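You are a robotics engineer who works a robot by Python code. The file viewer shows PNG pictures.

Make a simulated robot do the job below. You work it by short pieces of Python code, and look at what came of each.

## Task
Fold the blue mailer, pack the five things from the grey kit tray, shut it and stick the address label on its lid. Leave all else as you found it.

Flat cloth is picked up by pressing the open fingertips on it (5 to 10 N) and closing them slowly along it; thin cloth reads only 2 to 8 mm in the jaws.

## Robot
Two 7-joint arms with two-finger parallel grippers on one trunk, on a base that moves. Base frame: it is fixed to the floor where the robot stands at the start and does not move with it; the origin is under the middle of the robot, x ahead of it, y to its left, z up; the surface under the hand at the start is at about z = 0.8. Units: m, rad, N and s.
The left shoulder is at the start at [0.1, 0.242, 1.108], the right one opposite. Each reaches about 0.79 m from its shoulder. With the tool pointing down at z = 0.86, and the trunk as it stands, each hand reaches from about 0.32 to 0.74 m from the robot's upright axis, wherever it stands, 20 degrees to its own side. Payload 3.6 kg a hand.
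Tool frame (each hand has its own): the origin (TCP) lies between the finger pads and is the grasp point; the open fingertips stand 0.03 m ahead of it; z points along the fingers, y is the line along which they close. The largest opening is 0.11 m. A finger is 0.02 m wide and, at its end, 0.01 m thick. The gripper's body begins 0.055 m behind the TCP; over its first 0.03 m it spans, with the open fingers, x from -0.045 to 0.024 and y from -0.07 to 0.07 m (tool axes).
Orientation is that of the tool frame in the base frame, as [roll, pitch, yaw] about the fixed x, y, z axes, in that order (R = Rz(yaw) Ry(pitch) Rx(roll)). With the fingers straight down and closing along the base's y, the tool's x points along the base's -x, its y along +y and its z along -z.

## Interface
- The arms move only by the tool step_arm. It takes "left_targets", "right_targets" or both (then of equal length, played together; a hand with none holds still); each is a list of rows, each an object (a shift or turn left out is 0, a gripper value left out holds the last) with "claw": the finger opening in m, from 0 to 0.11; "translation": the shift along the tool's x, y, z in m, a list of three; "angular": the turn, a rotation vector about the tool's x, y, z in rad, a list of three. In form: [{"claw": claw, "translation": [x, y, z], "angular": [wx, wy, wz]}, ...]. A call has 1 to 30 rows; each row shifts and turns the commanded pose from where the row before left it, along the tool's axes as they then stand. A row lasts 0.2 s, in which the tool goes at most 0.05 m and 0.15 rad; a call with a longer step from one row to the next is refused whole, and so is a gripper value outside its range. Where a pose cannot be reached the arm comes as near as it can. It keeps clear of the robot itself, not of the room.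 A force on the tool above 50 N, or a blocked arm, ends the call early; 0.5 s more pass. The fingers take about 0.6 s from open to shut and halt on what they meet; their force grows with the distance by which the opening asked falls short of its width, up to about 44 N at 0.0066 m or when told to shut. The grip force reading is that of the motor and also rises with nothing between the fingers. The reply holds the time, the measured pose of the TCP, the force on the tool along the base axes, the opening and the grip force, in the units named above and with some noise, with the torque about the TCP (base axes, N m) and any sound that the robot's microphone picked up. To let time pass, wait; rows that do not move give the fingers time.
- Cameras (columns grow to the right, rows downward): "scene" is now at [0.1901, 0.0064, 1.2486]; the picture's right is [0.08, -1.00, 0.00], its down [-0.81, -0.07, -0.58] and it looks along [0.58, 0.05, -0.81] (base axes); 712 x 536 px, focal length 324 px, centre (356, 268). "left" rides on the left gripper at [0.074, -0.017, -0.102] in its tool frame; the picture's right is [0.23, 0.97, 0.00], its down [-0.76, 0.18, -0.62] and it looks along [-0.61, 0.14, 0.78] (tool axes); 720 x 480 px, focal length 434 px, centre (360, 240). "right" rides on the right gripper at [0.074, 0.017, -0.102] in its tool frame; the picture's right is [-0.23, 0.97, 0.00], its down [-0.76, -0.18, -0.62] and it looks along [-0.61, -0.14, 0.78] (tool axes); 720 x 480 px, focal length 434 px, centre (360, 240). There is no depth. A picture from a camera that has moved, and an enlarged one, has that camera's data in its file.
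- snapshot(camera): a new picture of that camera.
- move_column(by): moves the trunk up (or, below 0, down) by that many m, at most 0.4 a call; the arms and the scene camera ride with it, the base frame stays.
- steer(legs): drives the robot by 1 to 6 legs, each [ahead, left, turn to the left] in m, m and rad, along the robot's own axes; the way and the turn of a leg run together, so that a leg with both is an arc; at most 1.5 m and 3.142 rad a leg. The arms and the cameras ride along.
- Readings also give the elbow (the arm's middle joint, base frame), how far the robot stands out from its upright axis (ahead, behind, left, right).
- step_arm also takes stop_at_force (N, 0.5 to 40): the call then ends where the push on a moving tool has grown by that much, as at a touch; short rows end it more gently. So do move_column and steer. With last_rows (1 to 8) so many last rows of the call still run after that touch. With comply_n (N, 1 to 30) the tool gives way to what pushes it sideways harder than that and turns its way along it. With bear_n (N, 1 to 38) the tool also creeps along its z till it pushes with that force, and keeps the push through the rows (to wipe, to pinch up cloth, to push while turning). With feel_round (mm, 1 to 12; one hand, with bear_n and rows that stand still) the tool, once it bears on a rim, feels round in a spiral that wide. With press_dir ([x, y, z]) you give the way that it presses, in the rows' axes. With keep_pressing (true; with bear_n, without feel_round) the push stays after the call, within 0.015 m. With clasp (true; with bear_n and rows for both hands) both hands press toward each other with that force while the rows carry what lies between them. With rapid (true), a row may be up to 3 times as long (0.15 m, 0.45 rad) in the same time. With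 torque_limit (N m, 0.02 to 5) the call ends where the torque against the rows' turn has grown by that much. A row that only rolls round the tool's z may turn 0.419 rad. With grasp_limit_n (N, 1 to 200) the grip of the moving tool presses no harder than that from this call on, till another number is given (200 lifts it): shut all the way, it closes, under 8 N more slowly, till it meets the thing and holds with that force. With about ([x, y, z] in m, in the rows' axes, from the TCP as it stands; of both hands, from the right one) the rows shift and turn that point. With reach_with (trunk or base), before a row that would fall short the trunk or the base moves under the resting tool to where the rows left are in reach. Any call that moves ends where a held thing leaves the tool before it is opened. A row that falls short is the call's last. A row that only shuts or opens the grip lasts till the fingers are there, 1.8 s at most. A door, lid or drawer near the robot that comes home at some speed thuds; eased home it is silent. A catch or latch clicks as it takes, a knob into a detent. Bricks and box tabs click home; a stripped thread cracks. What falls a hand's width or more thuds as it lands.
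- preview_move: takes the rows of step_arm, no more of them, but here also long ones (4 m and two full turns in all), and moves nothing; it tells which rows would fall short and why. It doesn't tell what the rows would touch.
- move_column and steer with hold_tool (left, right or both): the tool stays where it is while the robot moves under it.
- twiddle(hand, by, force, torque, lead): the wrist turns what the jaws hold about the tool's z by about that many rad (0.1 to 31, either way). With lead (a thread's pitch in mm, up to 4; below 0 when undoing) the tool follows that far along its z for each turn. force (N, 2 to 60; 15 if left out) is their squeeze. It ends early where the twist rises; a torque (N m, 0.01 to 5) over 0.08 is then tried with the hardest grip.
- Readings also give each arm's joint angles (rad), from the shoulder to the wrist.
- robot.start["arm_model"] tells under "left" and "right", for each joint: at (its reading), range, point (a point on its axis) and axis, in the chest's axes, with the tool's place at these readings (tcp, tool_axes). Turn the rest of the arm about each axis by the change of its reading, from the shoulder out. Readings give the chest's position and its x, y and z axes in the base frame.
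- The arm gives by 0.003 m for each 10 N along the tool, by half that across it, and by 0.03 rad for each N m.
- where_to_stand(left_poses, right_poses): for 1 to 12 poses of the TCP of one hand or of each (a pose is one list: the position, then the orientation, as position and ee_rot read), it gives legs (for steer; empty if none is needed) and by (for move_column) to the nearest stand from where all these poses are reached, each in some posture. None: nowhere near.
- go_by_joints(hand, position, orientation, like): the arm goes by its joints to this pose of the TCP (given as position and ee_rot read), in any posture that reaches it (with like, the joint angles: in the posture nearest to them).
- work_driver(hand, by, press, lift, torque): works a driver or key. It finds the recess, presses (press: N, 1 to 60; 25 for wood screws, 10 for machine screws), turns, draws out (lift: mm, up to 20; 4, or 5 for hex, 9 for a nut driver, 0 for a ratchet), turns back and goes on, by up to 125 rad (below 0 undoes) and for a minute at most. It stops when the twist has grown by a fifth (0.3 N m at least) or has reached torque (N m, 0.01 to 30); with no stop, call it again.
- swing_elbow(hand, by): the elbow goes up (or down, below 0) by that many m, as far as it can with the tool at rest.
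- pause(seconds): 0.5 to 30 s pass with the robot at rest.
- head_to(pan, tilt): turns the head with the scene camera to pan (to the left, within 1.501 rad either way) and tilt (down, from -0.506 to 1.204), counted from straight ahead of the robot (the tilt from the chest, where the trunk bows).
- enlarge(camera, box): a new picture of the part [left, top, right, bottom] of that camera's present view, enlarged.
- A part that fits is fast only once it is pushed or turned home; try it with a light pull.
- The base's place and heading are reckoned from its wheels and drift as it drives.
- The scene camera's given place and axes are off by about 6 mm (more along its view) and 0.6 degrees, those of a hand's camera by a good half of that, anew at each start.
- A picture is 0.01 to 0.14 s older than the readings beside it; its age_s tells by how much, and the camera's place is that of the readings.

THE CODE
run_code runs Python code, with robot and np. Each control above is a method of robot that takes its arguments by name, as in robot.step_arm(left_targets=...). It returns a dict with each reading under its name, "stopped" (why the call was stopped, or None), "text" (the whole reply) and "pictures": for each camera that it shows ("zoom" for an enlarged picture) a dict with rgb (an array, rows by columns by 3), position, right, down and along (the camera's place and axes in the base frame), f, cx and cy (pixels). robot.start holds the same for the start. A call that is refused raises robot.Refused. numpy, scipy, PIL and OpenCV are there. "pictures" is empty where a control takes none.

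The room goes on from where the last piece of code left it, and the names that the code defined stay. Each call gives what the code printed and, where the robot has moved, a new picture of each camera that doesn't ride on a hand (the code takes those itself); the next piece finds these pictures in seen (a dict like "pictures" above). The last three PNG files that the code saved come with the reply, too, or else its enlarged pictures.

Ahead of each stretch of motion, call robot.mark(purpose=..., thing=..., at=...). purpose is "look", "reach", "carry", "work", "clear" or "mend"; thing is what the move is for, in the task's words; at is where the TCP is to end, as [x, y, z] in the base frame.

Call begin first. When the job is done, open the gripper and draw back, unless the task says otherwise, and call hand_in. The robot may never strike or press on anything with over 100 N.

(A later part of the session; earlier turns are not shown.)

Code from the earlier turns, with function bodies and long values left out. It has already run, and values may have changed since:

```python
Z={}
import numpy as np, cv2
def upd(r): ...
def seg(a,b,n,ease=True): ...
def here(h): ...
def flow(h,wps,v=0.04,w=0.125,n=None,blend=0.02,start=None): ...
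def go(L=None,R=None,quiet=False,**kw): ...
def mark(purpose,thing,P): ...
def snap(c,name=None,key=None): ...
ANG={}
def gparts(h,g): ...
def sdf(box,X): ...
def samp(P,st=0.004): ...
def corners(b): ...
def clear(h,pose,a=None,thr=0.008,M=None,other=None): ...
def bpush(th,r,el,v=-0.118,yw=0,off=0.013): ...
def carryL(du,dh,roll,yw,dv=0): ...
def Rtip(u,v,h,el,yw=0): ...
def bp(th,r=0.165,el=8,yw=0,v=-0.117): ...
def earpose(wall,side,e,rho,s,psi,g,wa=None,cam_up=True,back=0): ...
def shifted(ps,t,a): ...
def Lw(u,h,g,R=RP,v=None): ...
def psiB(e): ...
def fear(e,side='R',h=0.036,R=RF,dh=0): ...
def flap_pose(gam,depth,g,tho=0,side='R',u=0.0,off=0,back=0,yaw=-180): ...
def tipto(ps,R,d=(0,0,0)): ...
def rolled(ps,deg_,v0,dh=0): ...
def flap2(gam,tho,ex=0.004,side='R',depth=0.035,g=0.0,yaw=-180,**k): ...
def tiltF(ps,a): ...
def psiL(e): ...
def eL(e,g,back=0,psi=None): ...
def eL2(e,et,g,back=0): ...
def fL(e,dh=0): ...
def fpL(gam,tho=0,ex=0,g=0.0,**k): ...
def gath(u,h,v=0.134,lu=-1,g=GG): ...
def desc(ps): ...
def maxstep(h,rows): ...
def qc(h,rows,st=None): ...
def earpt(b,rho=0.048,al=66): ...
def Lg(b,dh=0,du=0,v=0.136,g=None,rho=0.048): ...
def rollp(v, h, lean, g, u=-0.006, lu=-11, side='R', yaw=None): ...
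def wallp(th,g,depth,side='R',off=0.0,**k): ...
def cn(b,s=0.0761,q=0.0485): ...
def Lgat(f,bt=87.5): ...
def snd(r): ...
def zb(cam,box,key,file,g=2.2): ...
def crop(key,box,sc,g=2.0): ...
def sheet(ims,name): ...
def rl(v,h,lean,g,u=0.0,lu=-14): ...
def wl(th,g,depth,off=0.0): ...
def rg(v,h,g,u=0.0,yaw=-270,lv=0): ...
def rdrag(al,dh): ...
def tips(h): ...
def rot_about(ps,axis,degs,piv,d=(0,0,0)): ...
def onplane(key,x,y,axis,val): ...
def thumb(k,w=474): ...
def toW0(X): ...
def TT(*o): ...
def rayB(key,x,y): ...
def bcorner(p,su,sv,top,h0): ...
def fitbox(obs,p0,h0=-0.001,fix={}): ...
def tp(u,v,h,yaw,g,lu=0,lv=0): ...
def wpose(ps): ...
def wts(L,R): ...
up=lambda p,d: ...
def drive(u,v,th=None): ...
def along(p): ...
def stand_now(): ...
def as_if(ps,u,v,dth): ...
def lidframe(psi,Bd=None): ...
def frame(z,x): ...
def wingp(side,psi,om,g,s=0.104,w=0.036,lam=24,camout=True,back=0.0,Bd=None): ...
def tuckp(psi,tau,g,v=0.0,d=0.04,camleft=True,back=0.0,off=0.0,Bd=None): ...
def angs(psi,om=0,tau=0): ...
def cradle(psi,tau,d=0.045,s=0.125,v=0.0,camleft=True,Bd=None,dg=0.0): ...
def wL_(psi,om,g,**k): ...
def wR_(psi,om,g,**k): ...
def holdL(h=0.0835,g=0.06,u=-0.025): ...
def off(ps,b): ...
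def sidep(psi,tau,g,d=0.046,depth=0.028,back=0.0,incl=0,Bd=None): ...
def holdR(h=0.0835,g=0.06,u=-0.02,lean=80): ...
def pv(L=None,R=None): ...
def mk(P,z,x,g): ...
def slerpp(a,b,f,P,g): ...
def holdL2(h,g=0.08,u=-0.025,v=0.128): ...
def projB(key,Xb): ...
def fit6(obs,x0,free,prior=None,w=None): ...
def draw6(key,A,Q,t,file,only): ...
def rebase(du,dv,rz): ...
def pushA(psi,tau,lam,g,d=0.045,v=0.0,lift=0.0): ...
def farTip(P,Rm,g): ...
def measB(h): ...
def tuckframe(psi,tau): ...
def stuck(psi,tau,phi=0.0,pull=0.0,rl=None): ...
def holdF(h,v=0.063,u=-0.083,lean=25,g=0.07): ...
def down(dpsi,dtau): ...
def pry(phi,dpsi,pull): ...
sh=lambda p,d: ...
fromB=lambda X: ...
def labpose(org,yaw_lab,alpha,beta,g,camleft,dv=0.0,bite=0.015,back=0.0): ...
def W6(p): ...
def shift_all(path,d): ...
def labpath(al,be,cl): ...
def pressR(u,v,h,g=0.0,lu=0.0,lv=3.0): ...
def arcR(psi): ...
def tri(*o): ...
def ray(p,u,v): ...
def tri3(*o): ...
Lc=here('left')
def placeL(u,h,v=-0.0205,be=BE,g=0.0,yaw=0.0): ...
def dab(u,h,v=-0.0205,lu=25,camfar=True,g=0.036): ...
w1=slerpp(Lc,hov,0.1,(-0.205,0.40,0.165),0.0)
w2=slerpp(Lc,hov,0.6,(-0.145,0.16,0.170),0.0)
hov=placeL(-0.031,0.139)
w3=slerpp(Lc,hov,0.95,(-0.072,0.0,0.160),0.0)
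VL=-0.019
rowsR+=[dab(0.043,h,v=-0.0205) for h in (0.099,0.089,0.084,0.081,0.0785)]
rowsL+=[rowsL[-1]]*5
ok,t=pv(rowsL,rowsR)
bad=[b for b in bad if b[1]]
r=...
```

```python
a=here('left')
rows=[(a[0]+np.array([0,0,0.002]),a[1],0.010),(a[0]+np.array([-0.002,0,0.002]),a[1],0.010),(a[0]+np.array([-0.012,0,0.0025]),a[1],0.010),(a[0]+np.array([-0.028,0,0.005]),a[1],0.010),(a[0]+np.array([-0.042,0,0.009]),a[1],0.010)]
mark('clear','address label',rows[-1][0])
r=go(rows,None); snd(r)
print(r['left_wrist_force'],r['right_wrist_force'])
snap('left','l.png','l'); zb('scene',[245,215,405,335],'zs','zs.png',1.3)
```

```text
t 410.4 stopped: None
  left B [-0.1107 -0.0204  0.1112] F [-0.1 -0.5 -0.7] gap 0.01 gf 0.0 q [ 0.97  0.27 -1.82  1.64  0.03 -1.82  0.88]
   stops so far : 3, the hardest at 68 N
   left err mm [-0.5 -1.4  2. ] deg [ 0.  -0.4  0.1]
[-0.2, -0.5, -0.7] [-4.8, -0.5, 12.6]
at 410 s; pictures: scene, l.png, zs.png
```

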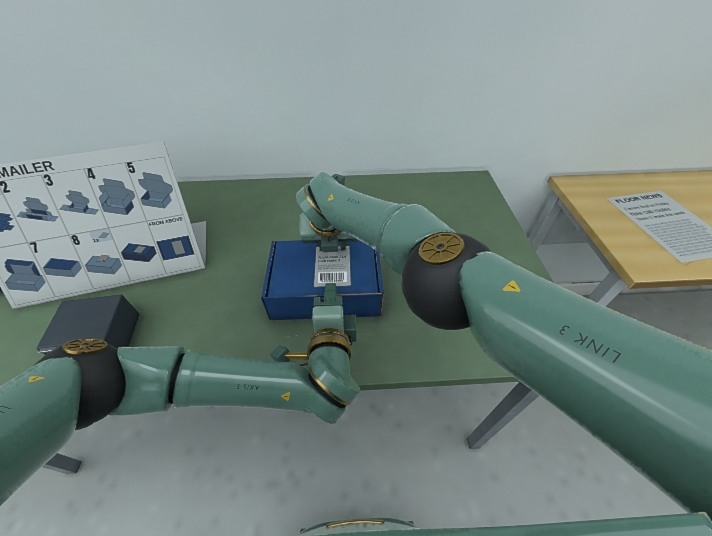

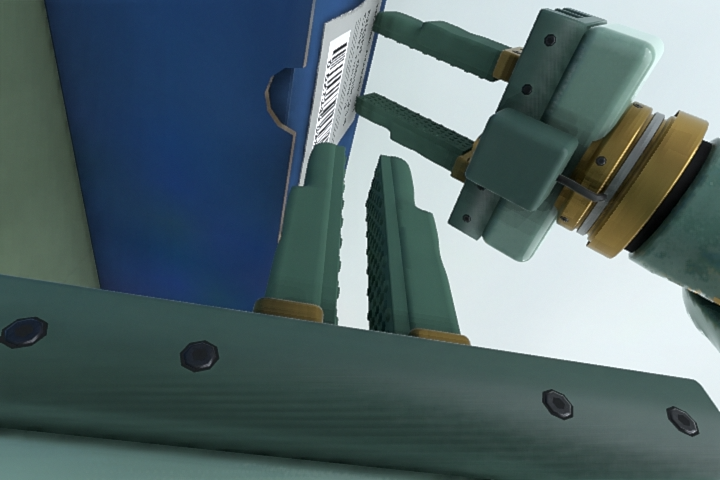

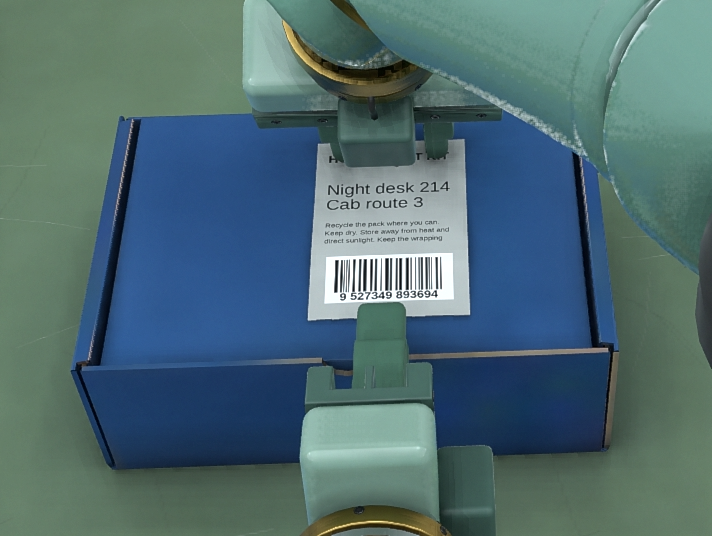

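```python
C4=np.array([onplane('zs',x,y,2,0.0835) for x,y in [(318,143),(465,139),(470,315),(308,320)]])
print(np.round(C4,4).tolist(),np.round(C4.mean(0),4))
print(np.round(np.mean([onplane('zs',x,y,2,0.0833) for x,y in [(120,116),(590,102),(619,352),(71,371)]],0),4))
a_=np.array(onplane('zlab',257,398,2,0.131)); b_=np.array(onplane('zlab',312,312,2,0.124)); print(a_,b_,np.linalg.norm(a_-b_))
from PIL import Image
Image.fromarray(Z['zlab']['rgb']).crop((0,200,460,450)).resize((1380,750),Image.LANCZOS).save('c.png')
```

```text
[[0.0587, 0.0172, 0.0835], [0.0575, -0.059, 0.0835], [-0.0588, -0.0578, 0.0835], [-0.0578, 0.0175, 0.0835]] [-0.0001 -0.0205  0.0835]
[ 0.0005 -0.0011  0.0833]
[-0.2032  0.4233  0.131 ] [-0.1628  0.4295  0.124 ] 0.041468059998027385
at 410 s; pictures: c.png
```

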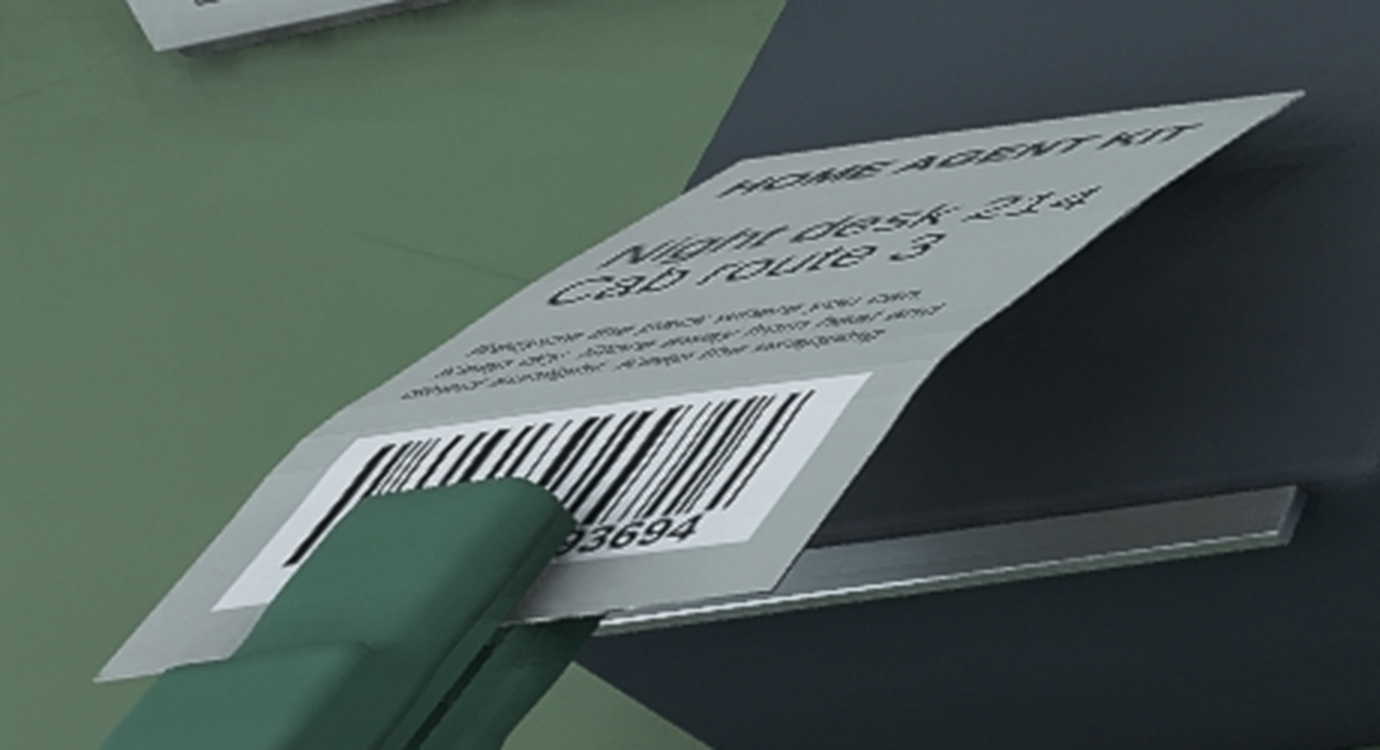

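```python
a=here('left')
park=labpose((-0.165,0.215,0.17),0,0,25,0.06,True,bite=0.0)
wl=slerpp(a,park,0.3,(-0.150,0.06,0.125),0.025)
rowsL=flow('left',[wl,park],v=0.034,w=0.1,blend=0.03)
V=-0.0205
rowsR=[dab(0.043,0.083,v=V),dab(0.036,0.093,v=V),dab(0.020,0.097,v=V),dab(0.005,0.094,v=V),dab(0.0,0.086,v=V),dab(0.0,0.0805,v=V),dab(0.0,0.0778,v=V),dab(0.0,0.0778,v=V),dab(0.0,0.0778,v=V)]
rowsL=qc('left',rowsL+[rowsL[-1]]*max(0,len(rowsR)-len(rowsL))); rowsR+=[rowsR[-1]]*(len(rowsL)-len(rowsR))
ok,t=pv(rowsL,rowsR); print(len(rowsL),t)
bad=[(i,clear('left',p,ANG,thr=0.008,other=q)) for i,(p,q) in enumerate(zip(rowsL,rowsR))]; bad=[b for b in bad if b[1]]; print(bad)
if ok and not bad:
    mark('work','address label',rowsR[-1][0])
    r=go(rowsL,rowsR); snd(r); print(r['right_wrist_force'])
    f=r['right_wrist_force'][2]
    if 6<f<30 and not r['stopped']:
        hh=0.0768+(f-12)/3200
        rows=[dab(0.0,0.083,v=V),dab(-0.007,0.093,v=V),dab(-0.022,0.097,v=V),dab(-0.037,0.094,v=V),dab(-0.042,0.086,v=V),dab(-0.042,0.080,v=V)]+[dab(-0.042,hh,v=V)]*3
        mark('work','address label',rows[-1][0])
        r=go(None,rows); snd(r); print(r['right_wrist_force'])
```

```text
9 preview: 9 rows: every row is in reach
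[]
t 412.7 stopped: None
  left B [-0.1921  0.2155  0.1849] F [0.3 0.5 0.5] gap 0.0599 gf 0.0 q [ 1.2   1.19 -1.95  2.4   0.03 -1.48  0.7 ]
  right B [-0.0009 -0.0203  0.113 ] F [-1.3  0.1  9.8] gap 0.0358 gf 0.1 q [ 1.49 -0.12 -1.99  0.87 -2.21  1.13  0.94]
   stops so far : 3, the hardest at 68 N
   left err mm [0.1 0.5 2.2] deg [-0.2 -0.2 -0.5]
   right err mm [2.7 0.2 3.8] deg [-0.  -0.3 -0.2]
[-1.2, 0.4, 9.8]
t 414.7 stopped: None
  right B [-0.0447 -0.0215  0.1122] F [ 0.2 -2.   9.3] gap 0.0358 gf 0.0 q [ 1.54 -0.04 -2.03  1.16 -2.32  1.18  1.16]
   left_mean force : [-0.16, -0.07, -0.01]
   right_mean force : [-0.28, -1.09, 10.0]
   stops so far : 3, the hardest at 68 N
   right err mm [ 0.9 -1.   4.6] deg [-0.  -0.5 -0.2]
[-0.3, -2.0, 9.3]
at 415 s; pictures: scene
```

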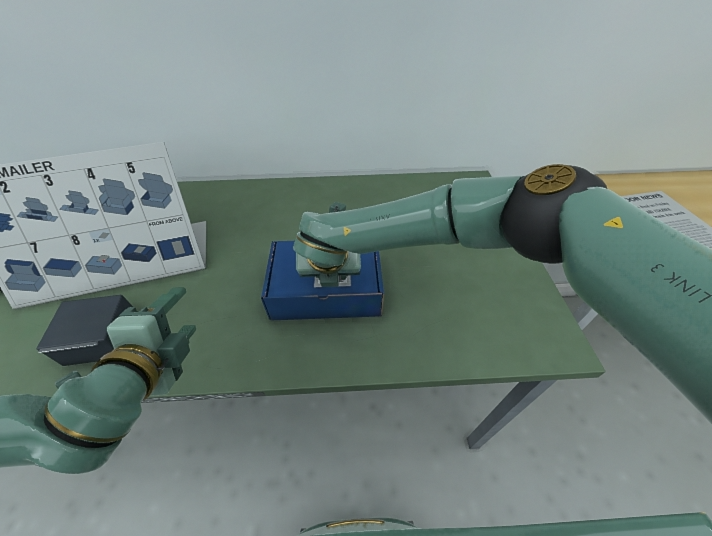

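```python
snap('right','r0.png','r0')
end=dab(-0.10,0.21,v=-0.22,g=0.07)
rows=[dab(-0.042,0.085,v=V)]+flow('right',[dab(-0.045,0.125,v=-0.03,g=0.042),end],v=0.035,blend=0.025,start=dab(-0.042,0.085,v=V))
rows=qc('right',rows)
ok,t=pv(None,rows); print(len(rows),t)
if ok:
    mark('clear','address label',end[0])
    r=go(None,rows); snd(r)
    zb('scene',[245,215,405,335],'zs','zs.png',1.2); snap('right','r.png','r'); snap('left','l.png','l')
```

```text
10 preview: 10 rows: every row is in reach
t 417.2 stopped: None
  right B [-0.1045 -0.221   0.2406] F [ 0.3  0.8 -0.7] gap 0.0695 gf 0.1 q [ 1.94  0.68 -2.08  2.   -2.34  1.29  1.12]
   stops so far : 3, the hardest at 68 N
   right err mm [-0.9 -1.  -0.8] deg [ 0.1 -0.2 -0.2]
at 417 s; pictures: scene, zs.png, r.png, l.png
```

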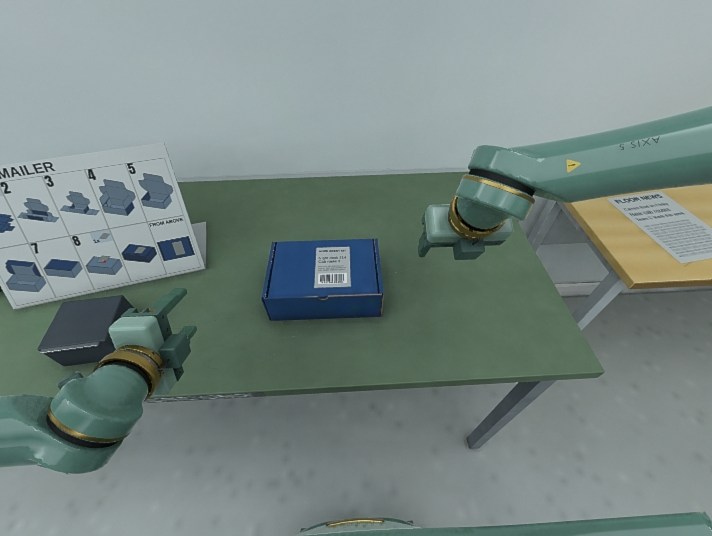

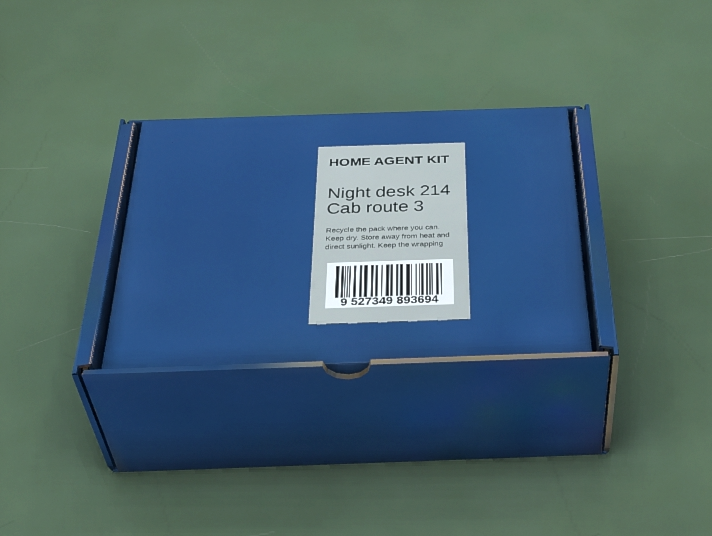

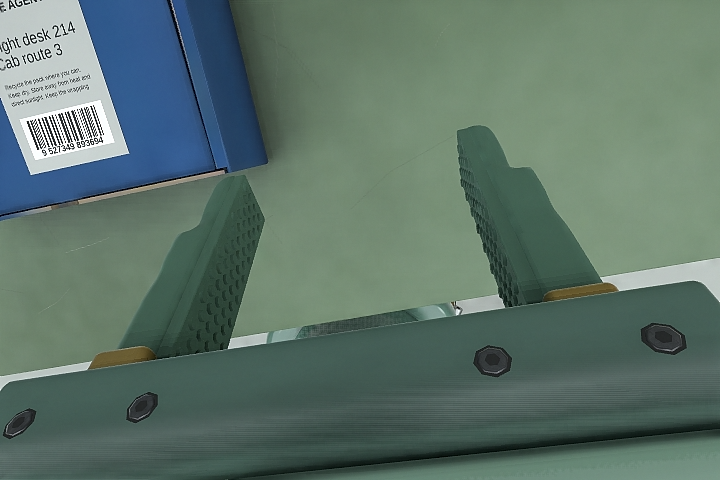

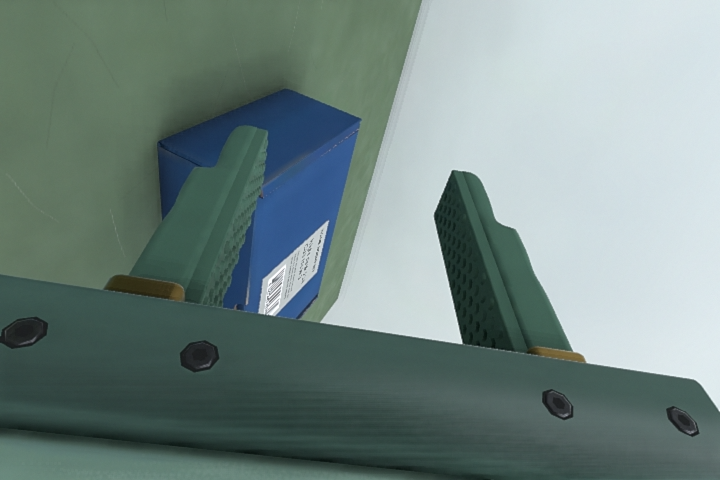

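```python
r=robot.pause(seconds=3); upd(r); snd(r)
zb('scene',[255,228,395,333],'zs','zs.png',1.4)
zb('left',[140,70,380,330],'zl','zl.png',1.5)
zb('right',[0,0,300,230],'zr','zr.png',1.4)
```

```text
at 420 s; pictures: scene, zs.png, zl.png, zr.png
```

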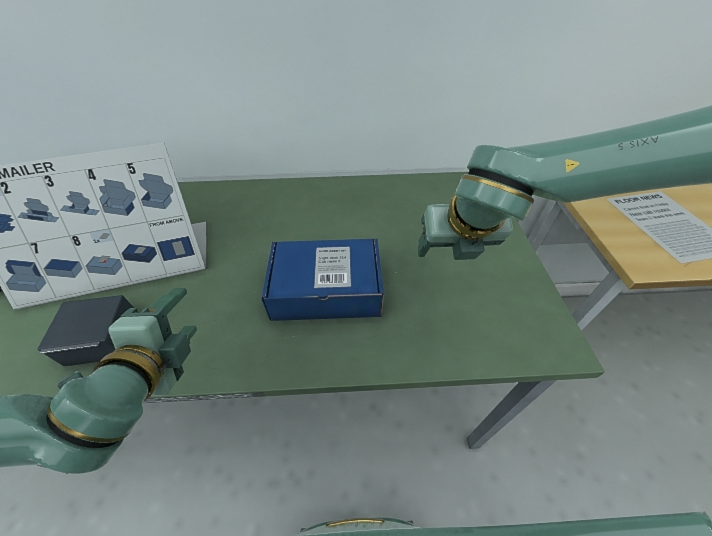

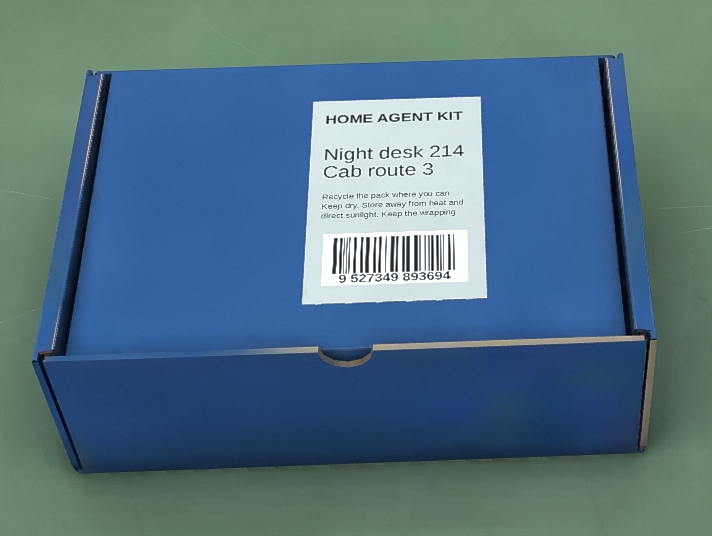

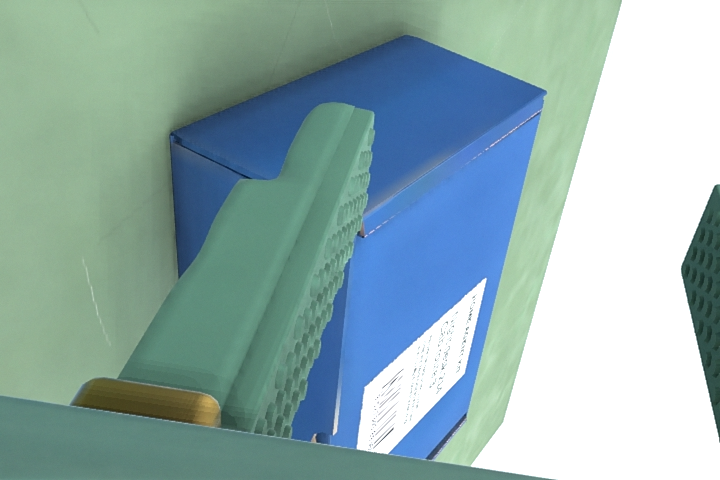

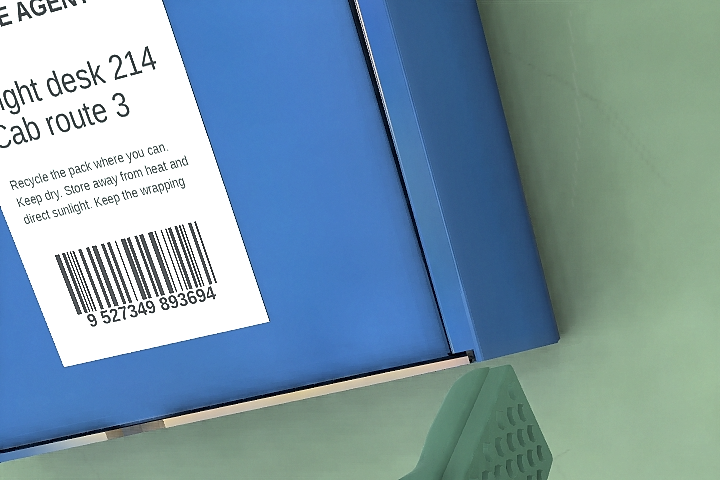

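Request:
hand_in()

```text
Handed in.
```

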